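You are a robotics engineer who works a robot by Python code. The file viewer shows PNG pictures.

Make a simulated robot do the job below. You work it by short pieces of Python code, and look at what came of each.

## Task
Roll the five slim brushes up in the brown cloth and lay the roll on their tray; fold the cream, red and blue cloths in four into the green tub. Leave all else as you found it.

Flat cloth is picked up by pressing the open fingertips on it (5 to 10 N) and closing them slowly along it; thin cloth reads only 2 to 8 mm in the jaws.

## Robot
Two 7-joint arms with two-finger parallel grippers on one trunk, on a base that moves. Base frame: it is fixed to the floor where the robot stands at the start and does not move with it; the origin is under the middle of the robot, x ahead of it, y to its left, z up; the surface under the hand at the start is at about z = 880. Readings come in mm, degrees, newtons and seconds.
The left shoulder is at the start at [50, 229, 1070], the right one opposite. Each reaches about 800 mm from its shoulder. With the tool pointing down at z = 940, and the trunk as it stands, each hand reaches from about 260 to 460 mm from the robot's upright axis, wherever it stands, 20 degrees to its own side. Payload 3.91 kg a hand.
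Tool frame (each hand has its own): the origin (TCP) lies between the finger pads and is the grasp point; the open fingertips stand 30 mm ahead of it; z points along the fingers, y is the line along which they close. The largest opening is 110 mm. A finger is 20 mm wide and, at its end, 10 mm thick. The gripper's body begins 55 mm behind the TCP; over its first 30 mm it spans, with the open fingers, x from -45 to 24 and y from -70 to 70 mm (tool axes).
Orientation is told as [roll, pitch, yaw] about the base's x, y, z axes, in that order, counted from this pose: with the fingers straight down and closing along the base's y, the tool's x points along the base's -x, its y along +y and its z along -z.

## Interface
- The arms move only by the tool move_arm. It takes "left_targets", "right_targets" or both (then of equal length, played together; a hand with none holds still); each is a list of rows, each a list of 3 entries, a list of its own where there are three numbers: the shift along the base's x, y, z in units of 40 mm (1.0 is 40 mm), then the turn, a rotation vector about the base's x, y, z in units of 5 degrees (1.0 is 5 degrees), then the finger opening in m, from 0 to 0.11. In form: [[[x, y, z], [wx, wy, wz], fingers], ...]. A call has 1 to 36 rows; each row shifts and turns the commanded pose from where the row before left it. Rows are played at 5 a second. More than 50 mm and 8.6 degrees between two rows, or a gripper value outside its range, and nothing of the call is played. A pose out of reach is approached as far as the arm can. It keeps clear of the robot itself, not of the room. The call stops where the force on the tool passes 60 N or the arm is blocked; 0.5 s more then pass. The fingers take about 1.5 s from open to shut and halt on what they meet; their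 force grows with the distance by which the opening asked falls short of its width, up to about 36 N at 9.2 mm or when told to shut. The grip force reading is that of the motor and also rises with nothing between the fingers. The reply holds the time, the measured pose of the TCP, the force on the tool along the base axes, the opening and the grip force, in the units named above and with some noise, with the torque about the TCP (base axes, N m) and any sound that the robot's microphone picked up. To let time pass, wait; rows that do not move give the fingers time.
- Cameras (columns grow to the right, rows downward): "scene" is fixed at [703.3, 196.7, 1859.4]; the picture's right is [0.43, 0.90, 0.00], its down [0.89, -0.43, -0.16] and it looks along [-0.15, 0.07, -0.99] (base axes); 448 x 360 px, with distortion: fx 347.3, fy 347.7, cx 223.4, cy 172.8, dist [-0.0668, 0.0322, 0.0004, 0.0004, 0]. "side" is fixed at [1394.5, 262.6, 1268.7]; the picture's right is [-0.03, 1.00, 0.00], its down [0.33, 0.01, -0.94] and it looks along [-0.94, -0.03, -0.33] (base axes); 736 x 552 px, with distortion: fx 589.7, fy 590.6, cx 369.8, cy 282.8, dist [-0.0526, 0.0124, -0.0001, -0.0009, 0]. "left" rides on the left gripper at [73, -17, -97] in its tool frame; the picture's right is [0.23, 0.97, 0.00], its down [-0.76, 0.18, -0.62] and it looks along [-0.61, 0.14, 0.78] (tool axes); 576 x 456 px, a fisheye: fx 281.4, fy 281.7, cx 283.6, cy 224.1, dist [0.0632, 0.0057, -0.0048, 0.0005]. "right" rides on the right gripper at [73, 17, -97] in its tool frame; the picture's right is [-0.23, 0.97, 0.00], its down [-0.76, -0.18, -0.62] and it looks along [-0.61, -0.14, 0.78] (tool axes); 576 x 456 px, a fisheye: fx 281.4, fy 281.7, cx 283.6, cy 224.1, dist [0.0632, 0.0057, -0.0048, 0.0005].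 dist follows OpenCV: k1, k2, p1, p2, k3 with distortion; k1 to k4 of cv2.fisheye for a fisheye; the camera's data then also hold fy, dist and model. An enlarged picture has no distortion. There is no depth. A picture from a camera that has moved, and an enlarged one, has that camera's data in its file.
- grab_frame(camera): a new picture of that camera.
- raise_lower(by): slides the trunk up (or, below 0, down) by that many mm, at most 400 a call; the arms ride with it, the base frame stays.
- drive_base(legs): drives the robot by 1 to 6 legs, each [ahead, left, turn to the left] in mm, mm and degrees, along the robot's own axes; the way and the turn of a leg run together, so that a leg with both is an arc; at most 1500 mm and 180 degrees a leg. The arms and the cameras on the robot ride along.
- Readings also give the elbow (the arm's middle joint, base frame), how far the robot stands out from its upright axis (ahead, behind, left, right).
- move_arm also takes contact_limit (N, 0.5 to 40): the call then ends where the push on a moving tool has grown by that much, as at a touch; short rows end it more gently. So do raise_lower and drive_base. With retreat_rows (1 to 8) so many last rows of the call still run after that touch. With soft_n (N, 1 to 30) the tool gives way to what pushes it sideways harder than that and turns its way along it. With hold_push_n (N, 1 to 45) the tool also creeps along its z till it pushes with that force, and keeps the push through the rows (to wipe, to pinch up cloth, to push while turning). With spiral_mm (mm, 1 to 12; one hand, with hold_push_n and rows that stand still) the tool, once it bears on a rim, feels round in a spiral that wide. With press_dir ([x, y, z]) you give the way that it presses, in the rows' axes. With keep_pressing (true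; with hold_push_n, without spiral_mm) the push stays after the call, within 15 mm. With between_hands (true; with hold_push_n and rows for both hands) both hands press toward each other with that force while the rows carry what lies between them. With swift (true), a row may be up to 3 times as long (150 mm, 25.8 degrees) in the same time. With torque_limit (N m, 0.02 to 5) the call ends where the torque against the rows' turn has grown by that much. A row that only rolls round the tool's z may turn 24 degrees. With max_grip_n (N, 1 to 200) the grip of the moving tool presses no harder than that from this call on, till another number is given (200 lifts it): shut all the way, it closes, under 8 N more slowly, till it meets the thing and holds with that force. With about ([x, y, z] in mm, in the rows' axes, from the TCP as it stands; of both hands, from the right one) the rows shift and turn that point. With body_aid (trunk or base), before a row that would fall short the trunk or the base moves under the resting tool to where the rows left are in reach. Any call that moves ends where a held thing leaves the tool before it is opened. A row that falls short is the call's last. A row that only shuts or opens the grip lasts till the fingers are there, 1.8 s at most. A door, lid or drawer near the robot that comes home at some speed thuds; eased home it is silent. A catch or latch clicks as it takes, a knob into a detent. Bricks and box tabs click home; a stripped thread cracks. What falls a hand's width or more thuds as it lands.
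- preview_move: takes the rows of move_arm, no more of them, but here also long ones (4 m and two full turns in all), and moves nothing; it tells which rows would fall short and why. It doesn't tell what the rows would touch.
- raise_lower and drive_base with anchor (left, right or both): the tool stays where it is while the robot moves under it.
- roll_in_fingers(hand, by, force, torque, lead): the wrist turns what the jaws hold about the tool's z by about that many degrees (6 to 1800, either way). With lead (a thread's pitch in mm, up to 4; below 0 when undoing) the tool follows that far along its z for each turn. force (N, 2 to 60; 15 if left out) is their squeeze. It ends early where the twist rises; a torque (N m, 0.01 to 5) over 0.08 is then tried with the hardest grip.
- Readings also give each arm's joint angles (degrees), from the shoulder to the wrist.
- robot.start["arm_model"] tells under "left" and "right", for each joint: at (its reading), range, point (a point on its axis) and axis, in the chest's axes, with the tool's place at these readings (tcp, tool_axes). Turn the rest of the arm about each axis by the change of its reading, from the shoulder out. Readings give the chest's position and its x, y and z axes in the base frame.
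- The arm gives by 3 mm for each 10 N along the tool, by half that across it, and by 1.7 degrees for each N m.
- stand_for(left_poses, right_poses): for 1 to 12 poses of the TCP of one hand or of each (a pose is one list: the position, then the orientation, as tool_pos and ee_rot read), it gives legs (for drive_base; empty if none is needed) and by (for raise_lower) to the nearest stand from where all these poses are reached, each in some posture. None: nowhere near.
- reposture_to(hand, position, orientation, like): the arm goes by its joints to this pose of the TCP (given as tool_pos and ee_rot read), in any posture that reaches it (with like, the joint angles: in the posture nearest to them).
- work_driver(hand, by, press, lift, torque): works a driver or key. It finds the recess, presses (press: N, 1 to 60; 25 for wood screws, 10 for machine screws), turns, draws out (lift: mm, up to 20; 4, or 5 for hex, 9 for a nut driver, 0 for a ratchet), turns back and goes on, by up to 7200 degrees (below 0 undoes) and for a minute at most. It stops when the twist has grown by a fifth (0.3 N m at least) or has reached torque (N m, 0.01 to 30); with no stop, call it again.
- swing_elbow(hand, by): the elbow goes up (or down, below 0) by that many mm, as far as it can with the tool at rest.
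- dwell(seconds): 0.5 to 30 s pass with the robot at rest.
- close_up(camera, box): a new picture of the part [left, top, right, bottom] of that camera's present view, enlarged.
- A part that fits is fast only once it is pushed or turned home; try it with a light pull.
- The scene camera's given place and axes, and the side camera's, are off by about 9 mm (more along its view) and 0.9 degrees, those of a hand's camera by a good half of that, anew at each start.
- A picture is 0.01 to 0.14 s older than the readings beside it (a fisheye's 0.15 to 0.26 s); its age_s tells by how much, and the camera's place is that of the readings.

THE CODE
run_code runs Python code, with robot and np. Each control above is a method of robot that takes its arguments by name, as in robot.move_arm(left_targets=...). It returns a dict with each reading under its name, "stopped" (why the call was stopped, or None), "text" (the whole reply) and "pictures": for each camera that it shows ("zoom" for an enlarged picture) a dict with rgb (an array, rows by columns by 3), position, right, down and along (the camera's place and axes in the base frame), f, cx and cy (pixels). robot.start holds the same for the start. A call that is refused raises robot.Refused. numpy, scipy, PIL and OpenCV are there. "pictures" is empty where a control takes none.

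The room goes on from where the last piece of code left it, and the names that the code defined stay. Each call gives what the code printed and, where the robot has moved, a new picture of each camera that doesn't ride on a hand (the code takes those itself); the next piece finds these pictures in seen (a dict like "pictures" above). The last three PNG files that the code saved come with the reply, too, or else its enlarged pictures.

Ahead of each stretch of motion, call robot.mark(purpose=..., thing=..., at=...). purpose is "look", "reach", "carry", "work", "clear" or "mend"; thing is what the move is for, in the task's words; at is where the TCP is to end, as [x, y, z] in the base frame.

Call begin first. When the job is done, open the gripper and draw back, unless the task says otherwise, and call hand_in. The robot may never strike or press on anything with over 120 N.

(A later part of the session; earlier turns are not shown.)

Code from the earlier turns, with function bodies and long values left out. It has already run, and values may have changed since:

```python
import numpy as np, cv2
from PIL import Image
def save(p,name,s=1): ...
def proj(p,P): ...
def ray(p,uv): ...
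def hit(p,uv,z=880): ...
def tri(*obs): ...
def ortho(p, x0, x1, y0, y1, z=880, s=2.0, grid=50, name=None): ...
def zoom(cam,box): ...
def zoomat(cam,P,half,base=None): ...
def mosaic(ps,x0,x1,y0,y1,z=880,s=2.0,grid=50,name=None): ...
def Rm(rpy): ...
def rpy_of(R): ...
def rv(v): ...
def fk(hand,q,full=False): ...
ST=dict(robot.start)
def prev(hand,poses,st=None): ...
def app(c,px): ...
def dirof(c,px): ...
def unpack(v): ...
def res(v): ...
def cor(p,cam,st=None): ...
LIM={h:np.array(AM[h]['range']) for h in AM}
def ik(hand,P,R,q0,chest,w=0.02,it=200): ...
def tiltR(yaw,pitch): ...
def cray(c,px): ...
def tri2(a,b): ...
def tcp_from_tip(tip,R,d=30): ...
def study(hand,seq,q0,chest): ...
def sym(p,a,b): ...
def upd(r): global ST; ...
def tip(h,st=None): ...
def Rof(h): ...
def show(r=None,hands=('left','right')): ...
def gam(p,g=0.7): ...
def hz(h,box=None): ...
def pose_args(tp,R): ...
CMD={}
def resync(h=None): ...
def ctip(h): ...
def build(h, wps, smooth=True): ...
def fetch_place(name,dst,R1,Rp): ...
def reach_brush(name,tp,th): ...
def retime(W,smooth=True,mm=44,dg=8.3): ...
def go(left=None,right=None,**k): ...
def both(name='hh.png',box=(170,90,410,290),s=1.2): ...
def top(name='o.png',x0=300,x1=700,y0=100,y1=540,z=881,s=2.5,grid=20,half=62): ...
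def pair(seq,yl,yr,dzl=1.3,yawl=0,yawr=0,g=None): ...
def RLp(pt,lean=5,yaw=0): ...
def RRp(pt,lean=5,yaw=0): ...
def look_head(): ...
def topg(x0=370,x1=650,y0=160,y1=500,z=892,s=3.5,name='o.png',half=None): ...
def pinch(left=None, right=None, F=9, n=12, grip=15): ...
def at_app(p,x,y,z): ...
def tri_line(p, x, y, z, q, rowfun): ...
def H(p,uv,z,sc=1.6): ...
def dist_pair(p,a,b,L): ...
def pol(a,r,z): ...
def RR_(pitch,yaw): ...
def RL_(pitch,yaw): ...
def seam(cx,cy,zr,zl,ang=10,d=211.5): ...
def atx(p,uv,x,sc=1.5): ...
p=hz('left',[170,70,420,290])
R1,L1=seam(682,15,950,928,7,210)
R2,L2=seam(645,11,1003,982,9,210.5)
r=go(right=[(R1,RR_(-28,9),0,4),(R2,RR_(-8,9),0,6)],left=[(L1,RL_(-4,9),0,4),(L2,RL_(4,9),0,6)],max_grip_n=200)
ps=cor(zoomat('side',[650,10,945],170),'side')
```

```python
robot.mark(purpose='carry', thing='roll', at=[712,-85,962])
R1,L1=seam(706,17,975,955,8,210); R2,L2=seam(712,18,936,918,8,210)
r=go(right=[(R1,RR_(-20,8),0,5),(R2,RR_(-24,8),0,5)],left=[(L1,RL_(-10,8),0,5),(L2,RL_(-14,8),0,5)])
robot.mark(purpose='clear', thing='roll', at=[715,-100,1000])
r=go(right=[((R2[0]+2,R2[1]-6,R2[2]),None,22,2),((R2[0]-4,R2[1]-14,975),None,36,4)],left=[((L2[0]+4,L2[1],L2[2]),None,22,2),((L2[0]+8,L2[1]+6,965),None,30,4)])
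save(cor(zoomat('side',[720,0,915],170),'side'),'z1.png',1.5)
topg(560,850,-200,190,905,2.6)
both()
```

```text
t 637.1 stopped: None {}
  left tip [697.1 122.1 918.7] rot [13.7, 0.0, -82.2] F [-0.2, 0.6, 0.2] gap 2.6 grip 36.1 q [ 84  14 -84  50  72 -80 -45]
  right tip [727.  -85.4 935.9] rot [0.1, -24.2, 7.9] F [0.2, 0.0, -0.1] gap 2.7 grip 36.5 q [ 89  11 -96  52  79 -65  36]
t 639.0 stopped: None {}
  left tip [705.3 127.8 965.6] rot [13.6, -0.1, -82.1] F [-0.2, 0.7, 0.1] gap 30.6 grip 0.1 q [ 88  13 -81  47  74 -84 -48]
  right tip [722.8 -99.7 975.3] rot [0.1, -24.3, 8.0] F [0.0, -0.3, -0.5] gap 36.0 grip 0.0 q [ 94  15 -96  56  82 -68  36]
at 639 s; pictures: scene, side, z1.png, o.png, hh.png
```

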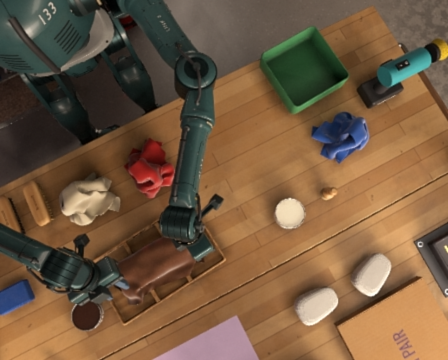

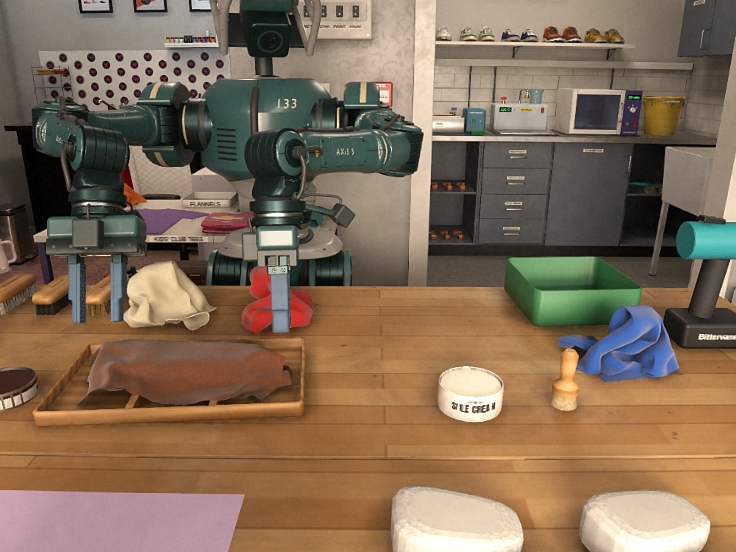

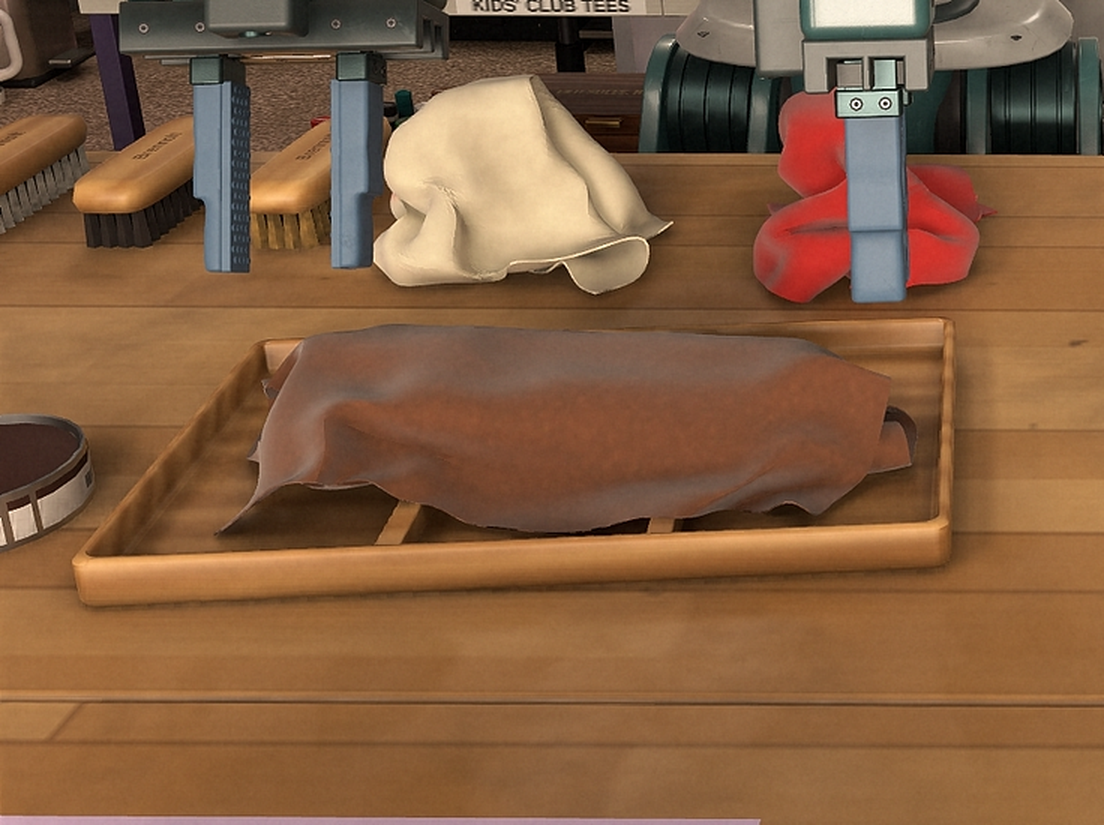

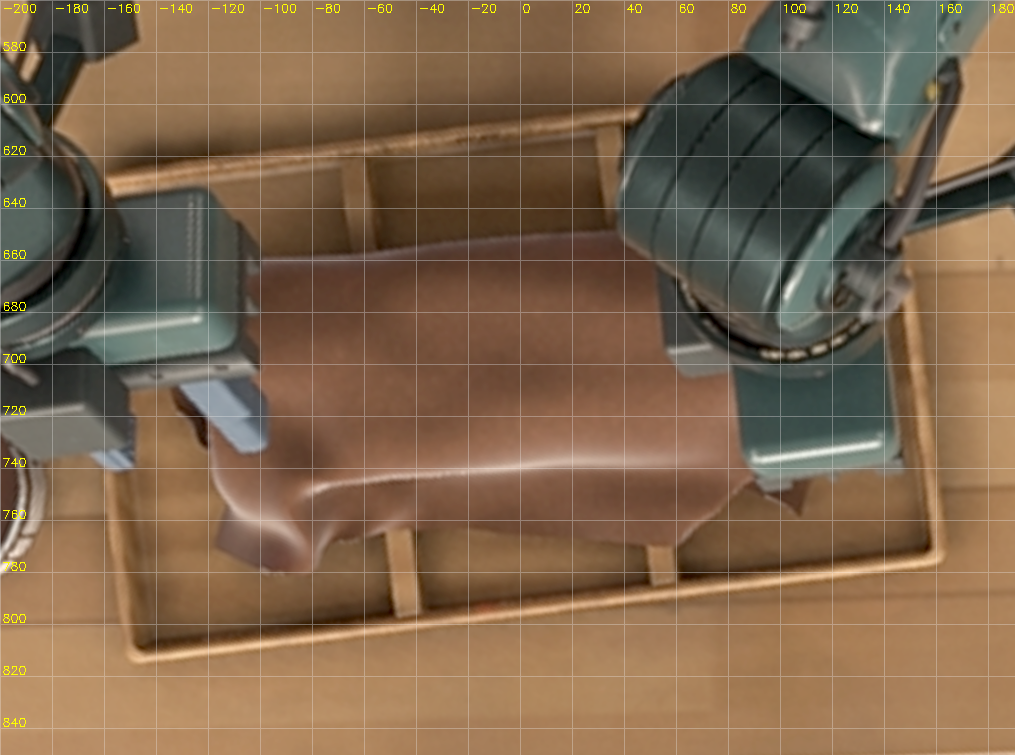

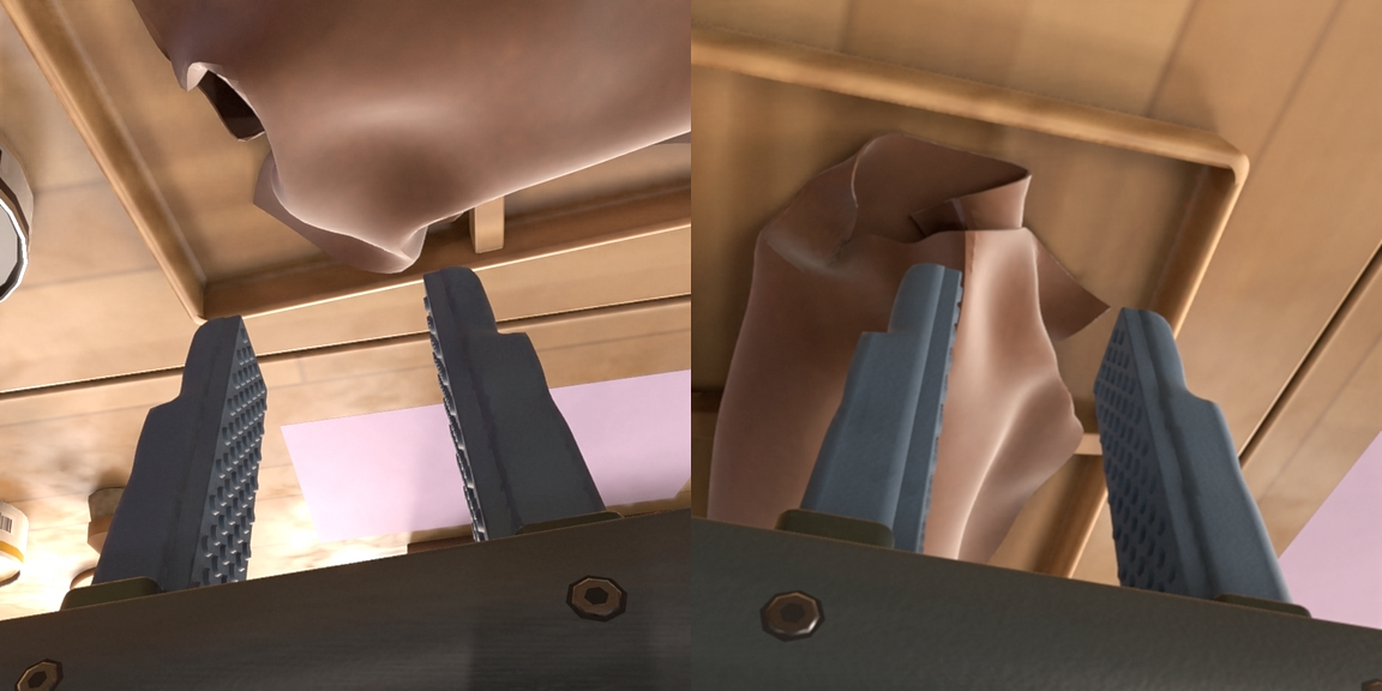

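```python
pa=cor(zoomat('side',[760,-100,900],55),'side'); save(pa,'z1.png',1.5)
pb=cor(zoomat('side',[745,95,900],55),'side'); save(pb,'z2.png',1.5)
topg(690,810,-160,150,895,3.4)
```

```text
at 639 s; pictures: z1.png, z2.png, o.png
```

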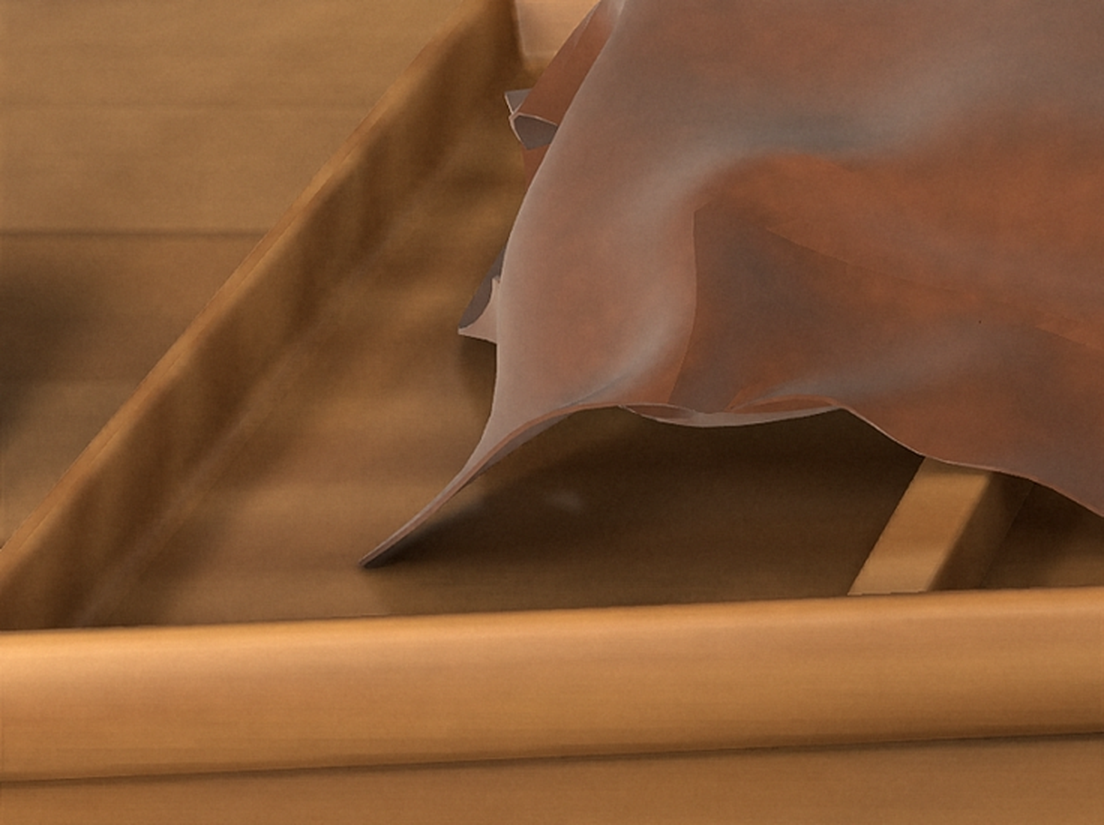

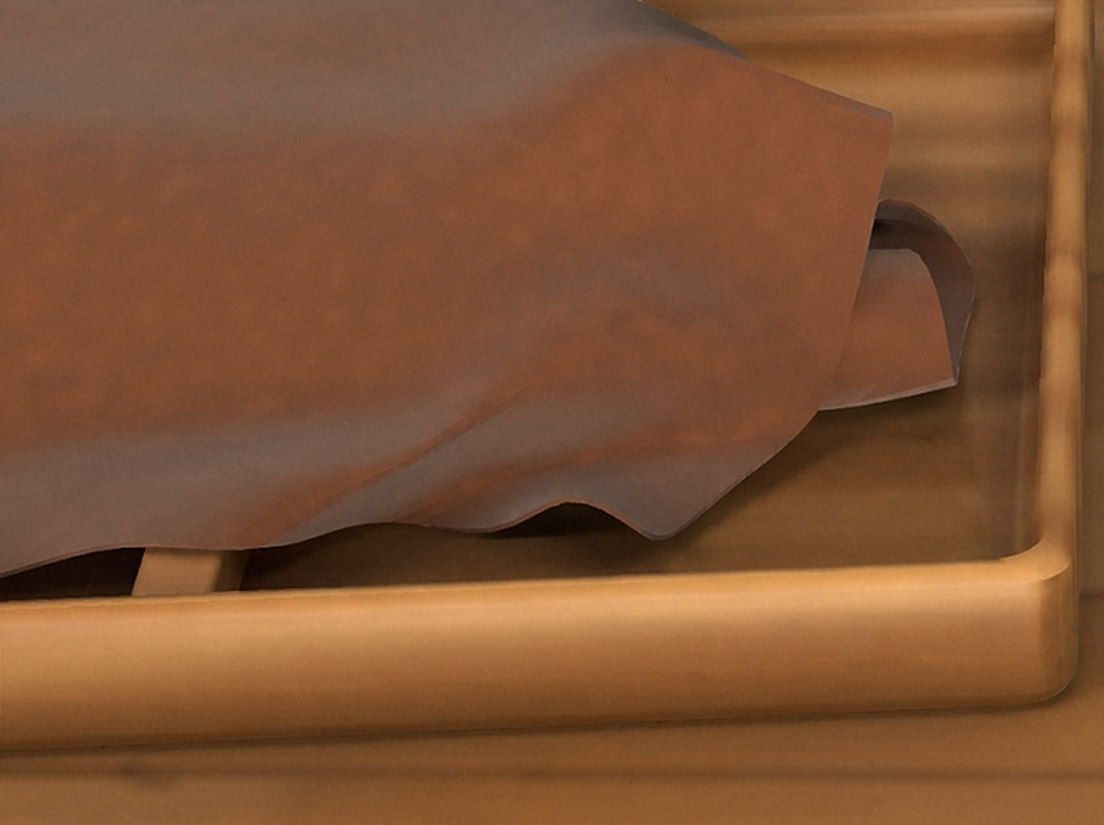

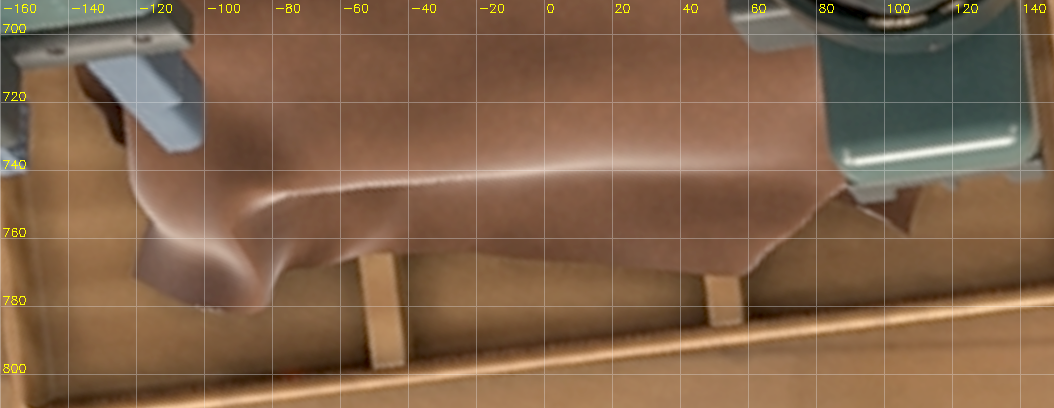

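```python
resync(); CMD['left'][2]=30; CMD['right'][2]=36
robot.mark(purpose='reach', thing='roll', at=[720,-137,920])
def RRx(pitch,yaw,lean=0): return rv([0,0,yaw])@RRp(pitch,lean)
def RLx(pitch,yaw,lean=0): return rv([0,0,yaw])@RLp(pitch,lean)
r=go(right=[((720,-138,962),RRx(-20,7,8),34,11)],left=[((716,134,958),RLx(-16,7,8),30,11)])
pR=hz('right',[190,70,420,280]); save(pR,'a.png',1.6)
pL=hz('left',[170,70,400,280]); save(pL,'b.png',1.6)
save(cor(zoomat('side',[720,0,915],170),'side'),'z1.png',1.5)
```

```text
t 642.2 stopped: None {}
  left tip [716.1 134.2 957.9] rot [16.5, -7.5, -85.2] F [-0.5, 0.9, 0.1] gap 30.6 grip 0.0 q [ 86  18 -80  51  77 -76 -52]
  right tip [ 720.4 -138.1  962.2] rot [-20.3, -7.2, 99.8] F [0.2, -0.1, 0.0] gap 36.0 grip 0.1 q [ 91  20 -93  53  90 -67 -65]
at 642 s; pictures: scene, side, a.png, b.png, z1.png
```

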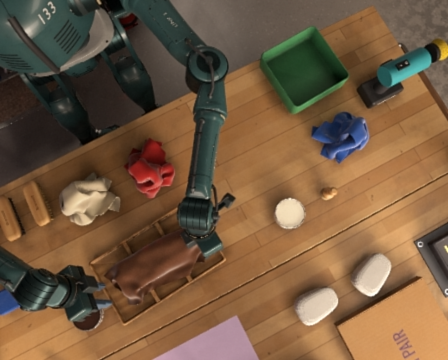

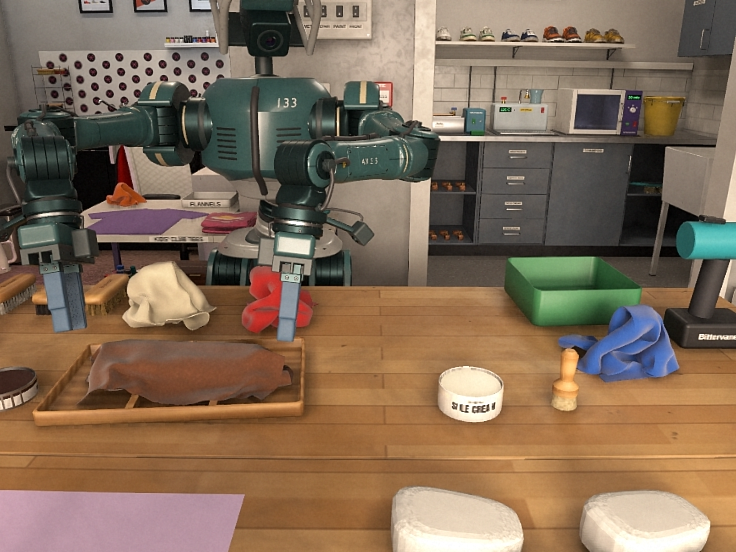

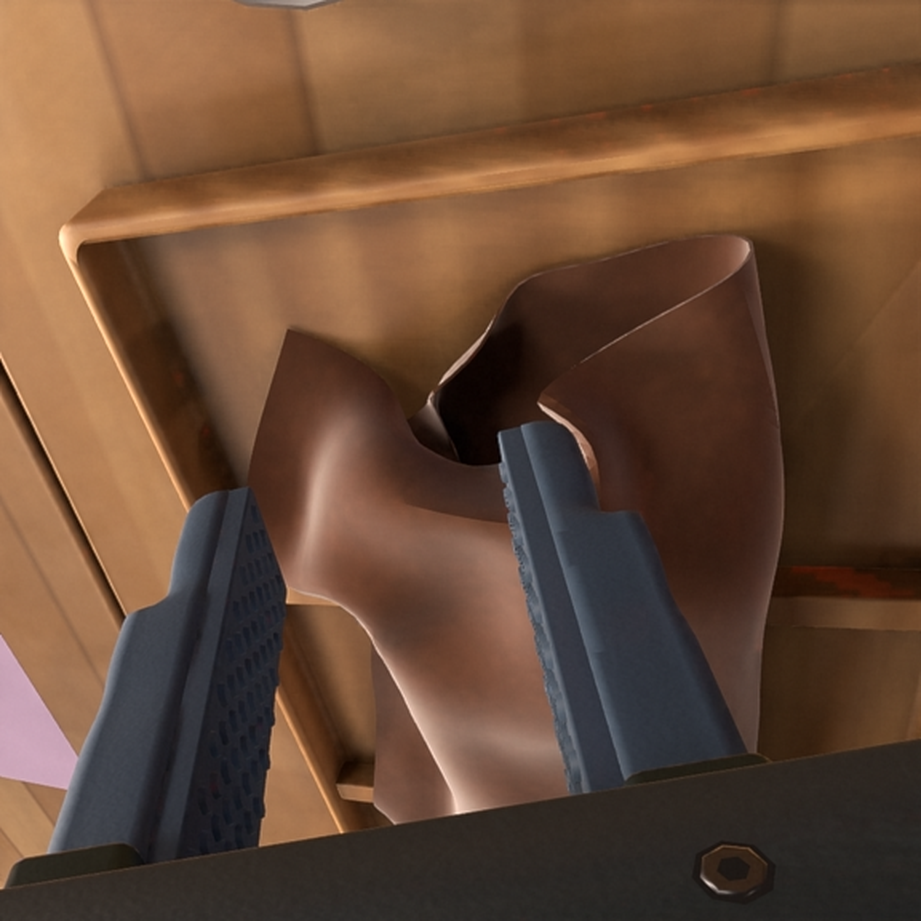

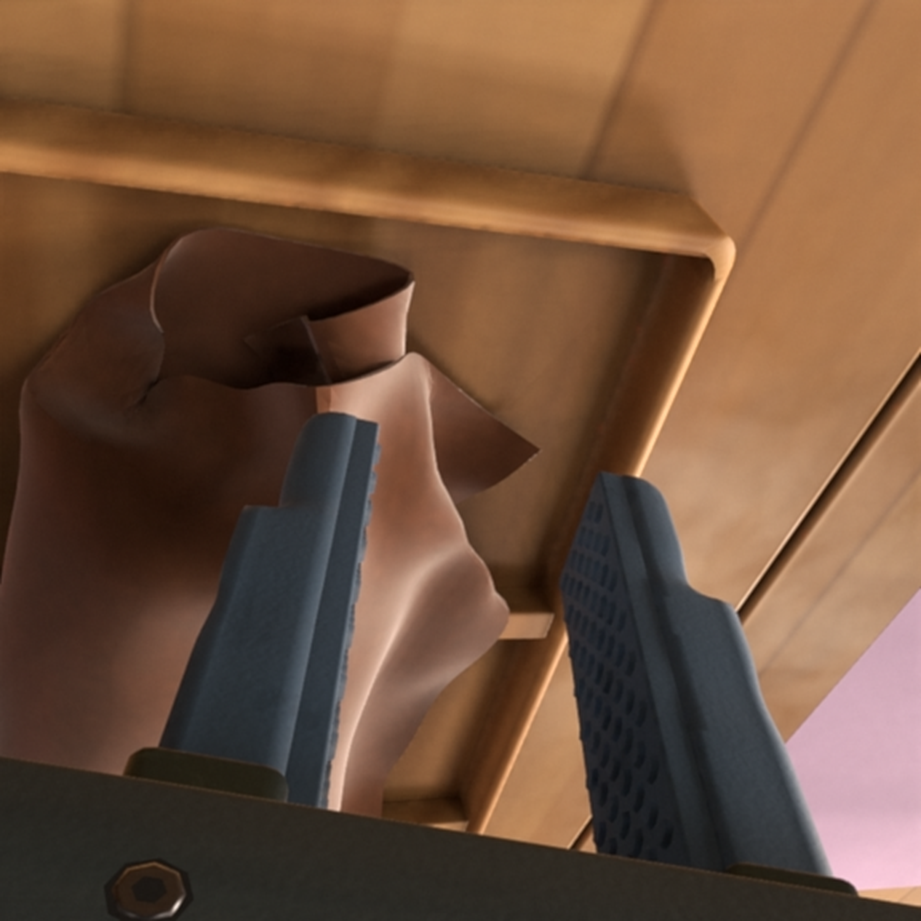

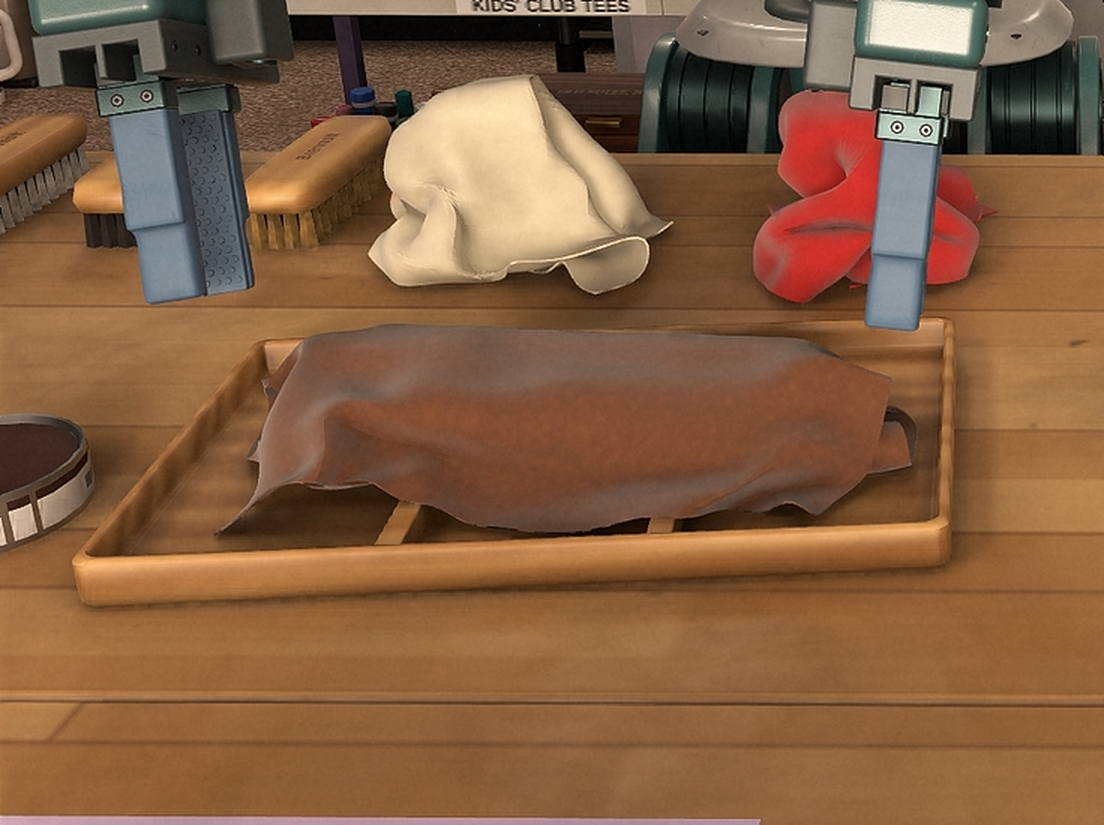

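```python
print(tip('right'),tip('left'))
both()
save(cor(zoomat('side',[700,0,910],170),'side'),'z1.png',1.5)
topg(560,840,-200,200,900,2.5)
```

```text
[ 720.4 -138.1  962.2] [716.1 134.2 957.9]
at 642 s; pictures: hh.png, z1.png, o.png
```

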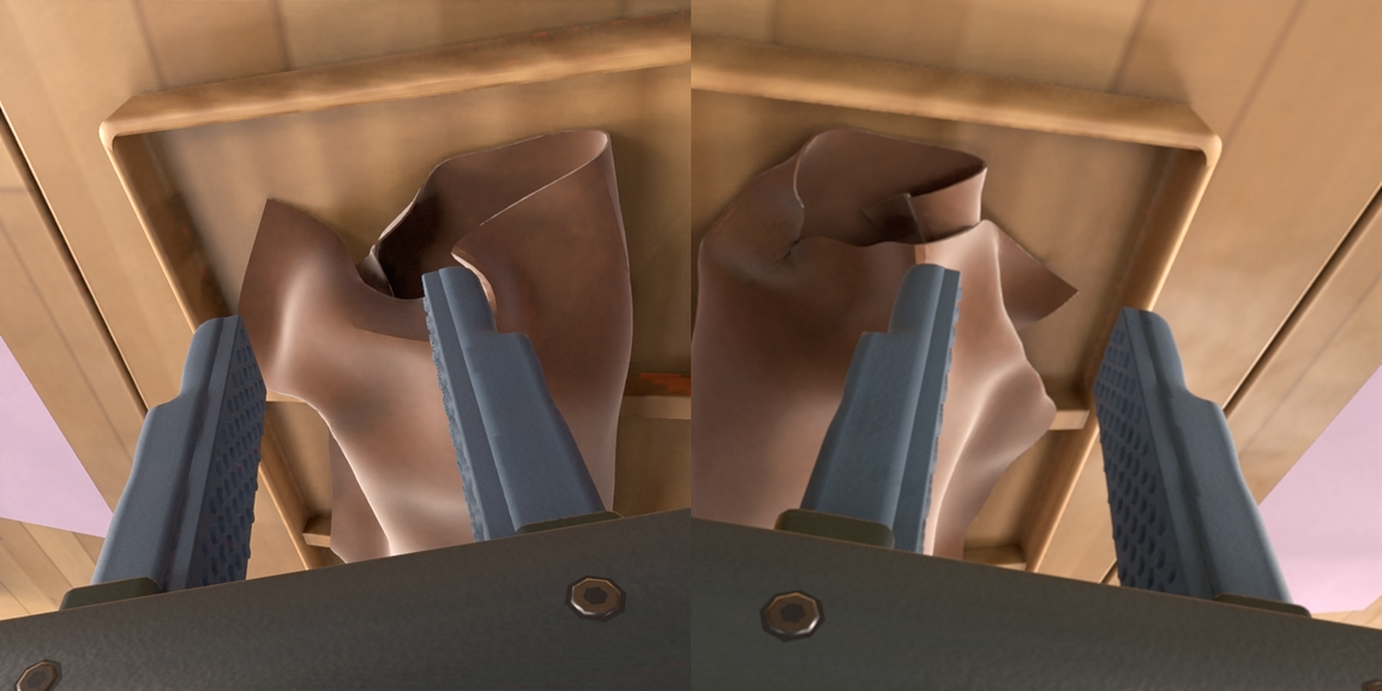

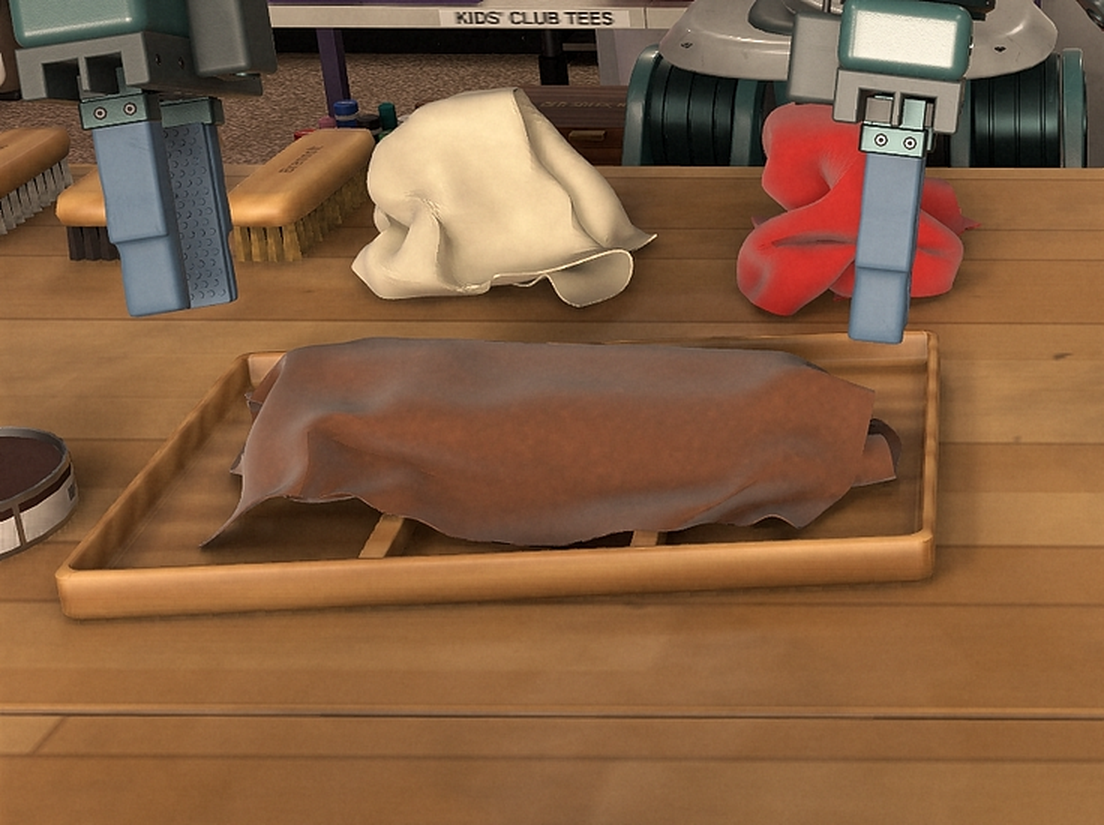

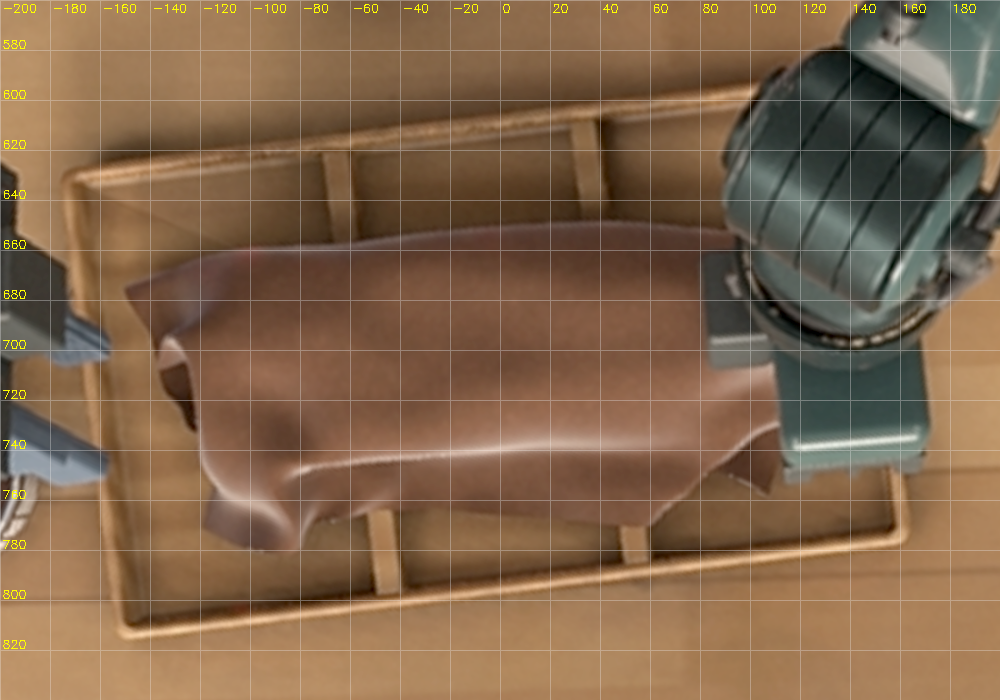

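```python
for l in (8,30):
    print(np.round(RRx(-22,7,l),2)); print(np.round(RLx(-20,7,l),2))
print(ST.keys())
print(ST['right_joints'] if 'right_joints' in ST else None)
```

```text
[[ 0.2 -0.9  0.3]
 [-1.  -0.1  0.2]
 [-0.1 -0.4 -0.9]]
[[-0.1  0.9  0.3]
 [ 1.   0.1 -0.1]
 [-0.1  0.3 -0.9]]
[[ 0.3 -0.9  0.3]
 [-0.8 -0.1  0.5]
 [-0.5 -0.4 -0.8]]
[[ 0.1  0.9  0.3]
 [ 0.9  0.1 -0.5]
 [-0.5  0.3 -0.8]]
dict_keys(['stopped', 'text', 'time_s', 'left_tool_pos', 'left_ee_rot', 'left_contact_force', 'left_moment', 'left_finger_gap', 'left_grasp_force', 'left_joint angles', 'left_elbow', 'right_tool_pos', 'right_ee_rot', 'right_contact_force', 'right_moment', 'right_finger_gap', 'right_grasp_force', 'right_joint angles', 'right_elbow', 'trunk travel left (down, up)', 'robot x, y, heading', 'stands out', 'chest position', 'chest axes', 'pictures', 'arm_model', 'stops so far', 'stopped in leg 1', 'taken', '1.37 times; it has an f, cx and cy of its own', "right joints allow a turn about the tool's z of", '2.37 times; it has an f, cx and cy of its own', 'left_mean force', 'right_mean force', 'stopped in row 3 (right hand)', '1.68 times; it has an f, cx and cy of its own', 'stopped in row 2 (right hand)', '1.43 times; it has an f, cx and cy of its own', "left joints allow a turn about the tool's z of", '2.13 times; it has an f, cx and cy of its own', '1.47 times; it has an f, cx and cy of its own', '1.07 times; it has an f, cx and cy of its own', '3.06 times; it has an f, cx and cy of its own', '1.69 times; it has an f, cx and cy of its own', '2.65 times; it has an f, cx and cy of its own', '1.66 times; it has an f, cx and cy of its own', '1.88 times; it has an f, cx and cy of its own', '2.39 times; it has an f, cx and cy of its own', 'stopped in row 2 (left hand)', '2.14 times; it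 has an f, cx and cy of its own', '4.21 times; it has an f, cx and cy of its own', '4.23 times; it has an f, cx and cy of its own', '1.59 times; it has an f, cx and cy of its own', 'stopped in row 3 (left hand)', '3.43 times; it has an f, cx and cy of its own', '2.87 times; it has an f, cx and cy of its own', '1.75 times; it has an f, cx and cy of its own', '1.32 times; it has an f, cx and cy of its own', '1.14 times; it has an f, cx and cy of its own', '4.60 times; it has an f, cx and cy of its own', '3.29 times; it has an f, cx and cy of its own', '2.54 times; it has an f, cx and cy of its own', '1.80 times; it has an f, cx and cy of its own', '3.59 times; it has an f, cx and cy of its own', '2.98 times; it has an f, cx and cy of its own', '1.63 times; it has an f, cx and cy of its own', '1.20 times; it has an f, cx and cy of its own', '1.27 times; it has an f, cx and cy of its own', '1.35 times; it has an f, cx and cy of its own', '3.26 times; it has an f, cx and cy of its own', '2.11 times; it has an f, cx and cy of its own', '2.42 times; it has an f, cx and cy of its own', 'stopped in row 5 (right hand)', 'stopped in row 4 (right hand)', '3.27 times; it has an f, cx and cy of its own', '1.99 times; it has an f, cx and cy of its own', '3.36 times; it has an f, cx and cy of its own', 'stopped in row 5 (left hand)', '2.17 times; it has an f, cx and cy of its own', '2.19 times; it has an f, cx and cy of its own'])
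None
at 642 s; pictures: none, as the robot has not moved
```

```python
ch=np.array(ST['chest position'])
for h,P,R in (('right',[728,-156,935],RRx(-24,7,28)),('left',[718,160,935],RLx(-20,7,28))):
    tcp=np.array(P)-30*R[:,2]
    q,e,a,el=ik(h,tcp,R,ST[h+'_joint angles'],ch); print(h,np.round(q),round(e,1),round(a,1),np.round(el))
print(LIM['right'])
robot.mark(purpose='reach',thing='inner edge of the brown cloth',at=[720,-142,960])
resync(); CMD['right'][2]=36; CMD['left'][2]=30
r=go(right=[([728,-156,935],RRx(-24,7,28),24,5)],left=[([718,160,935],RLx(-20,7,28),24,5)])
pR2,pL2=both(box=(170,70,410,270))
```

```text
right [ 72.  22. -57.  46.  85. -70. -89.] 0.0 0.0 [ 371. -338. 1091.]
left [ 71.  28. -61.  57.  81. -67. -67.] 0.0 0.0 [ 357.  355. 1089.]
[[ -66.  170.]
 [ -23.  147.]
 [-147.  147.]
 [   2.  144.]
 [-164.  164.]
 [-115.  115.]
 [-172.  172.]]
t 644.1 stopped: None {}
  left tip [718.  160.  934.8] rot [22.0, -26.1, -93.1] F [-1.0, 0.9, -0.3] gap 24.7 grip 0.0 q [ 75  29 -69  56  88 -64 -67]
  right tip [ 728.1 -156.2  934.6] rot [-26.7, -25.6, 109.1] F [0.1, -0.1, 0.3] gap 23.1 grip 0.1 q [ 80  26 -79  46 105 -62 -90]
at 644 s; pictures: scene, side, hh.png
```

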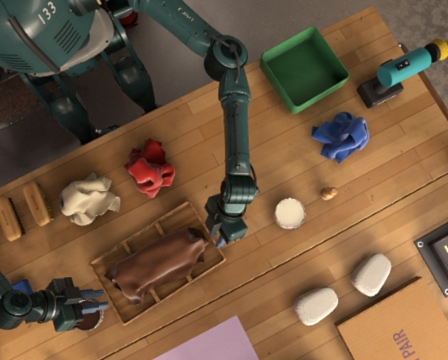

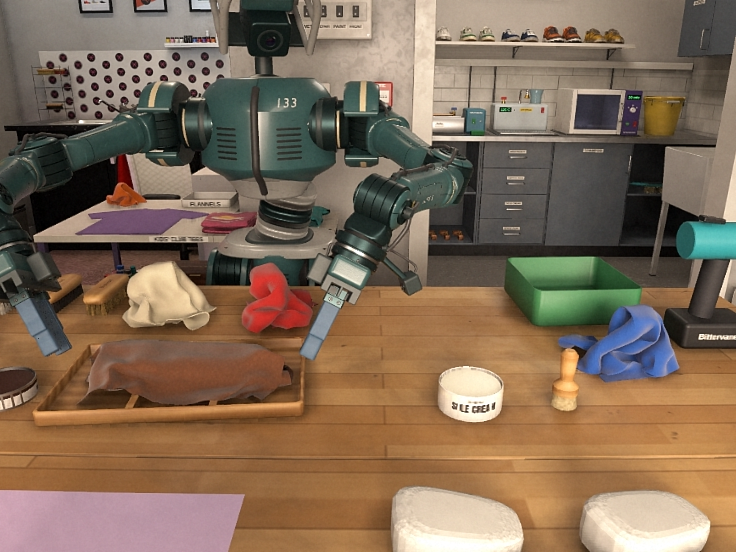

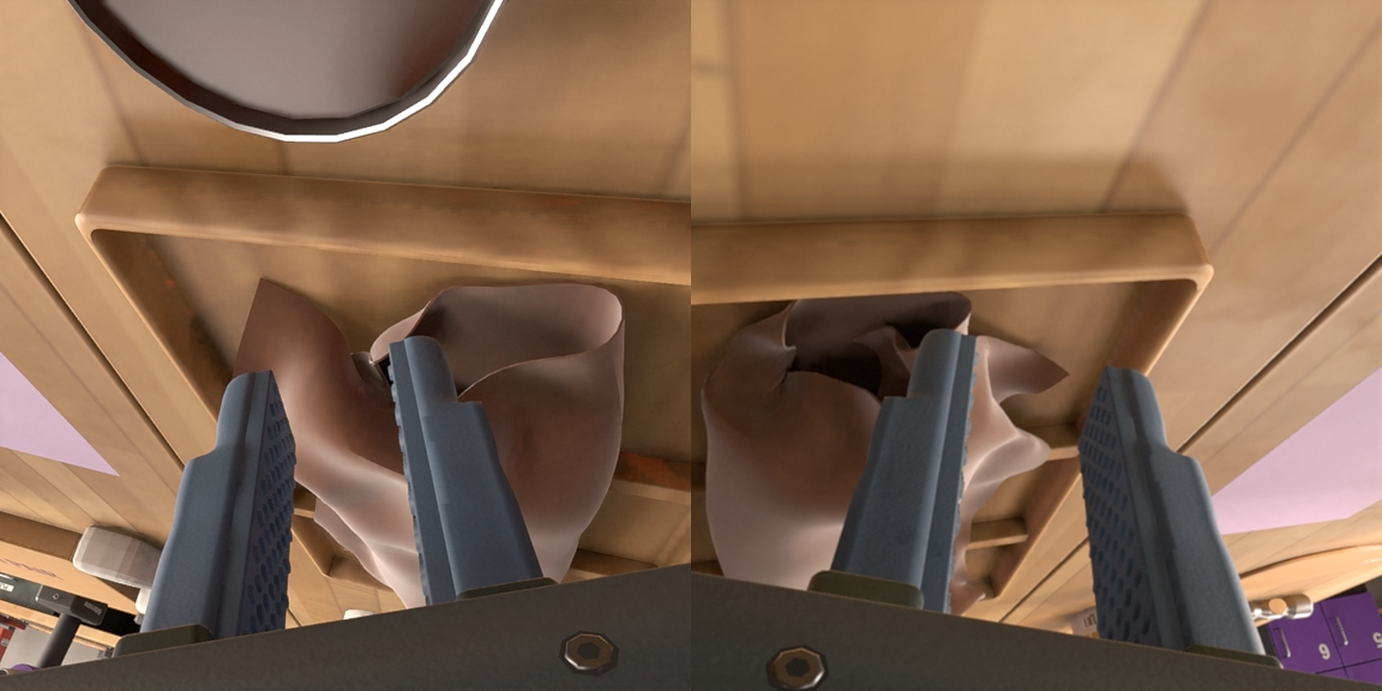

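```python
zR=hz('right',(265,155,375,240)); zL=hz('left',(175,155,285,240))
Image.fromarray(gam(zR,0.55)).resize((zR['rgb'].shape[1]*2,zR['rgb'].shape[0]*2),Image.LANCZOS).save('z1.png')
Image.fromarray(gam(zL,0.55)).resize((zL['rgb'].shape[1]*2,zL['rgb'].shape[0]*2),Image.LANCZOS).save('z2.png')
print(zR['rgb'].shape,pR2['rgb'].shape,pR['rgb'].shape)
print(zR['position'],zL['position'])
```

```text
(576, 576, 3) (576, 576, 3) (576, 576, 3)
[ 699.2 -285.9 1004.1] [ 659.3  274.1 1005.4]
at 644 s; pictures: z1.png, z2.png
```

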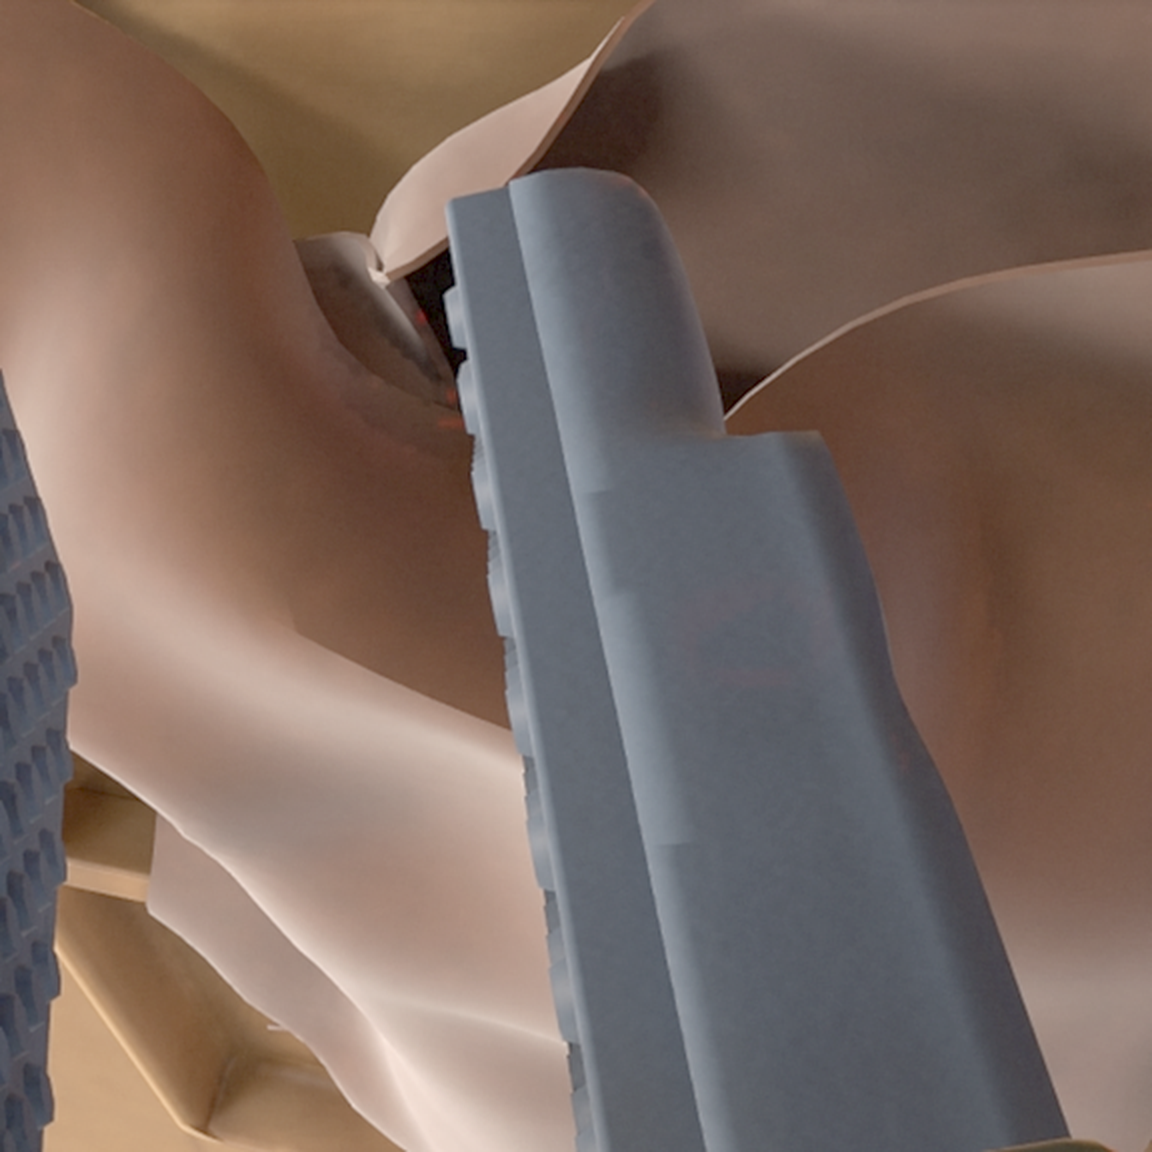

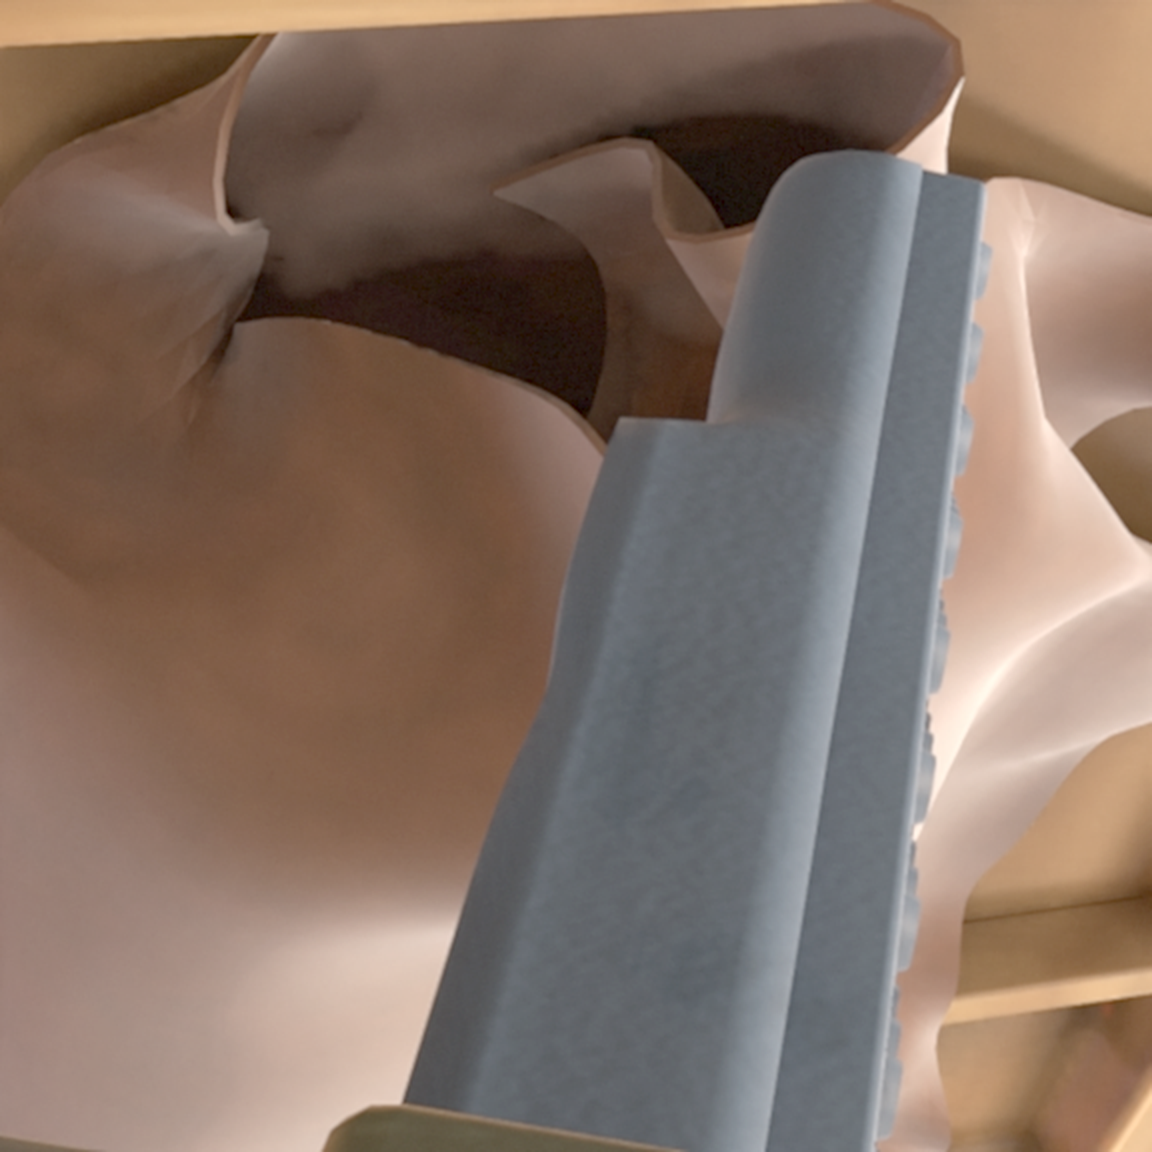

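```python
s1=cor(zoomat('side',[745,-100,905],65),'side'); s2=cor(zoomat('side',[745,95,905],65),'side')
a=Image.fromarray(np.hstack([gam(s1,0.75),gam(s2,0.75)])); print(a.size); a.save('z1.png')
topg(620,820,-180,180,895,3.5)
```

```text
(1472, 550)
at 644 s; pictures: z1.png, o.png
```

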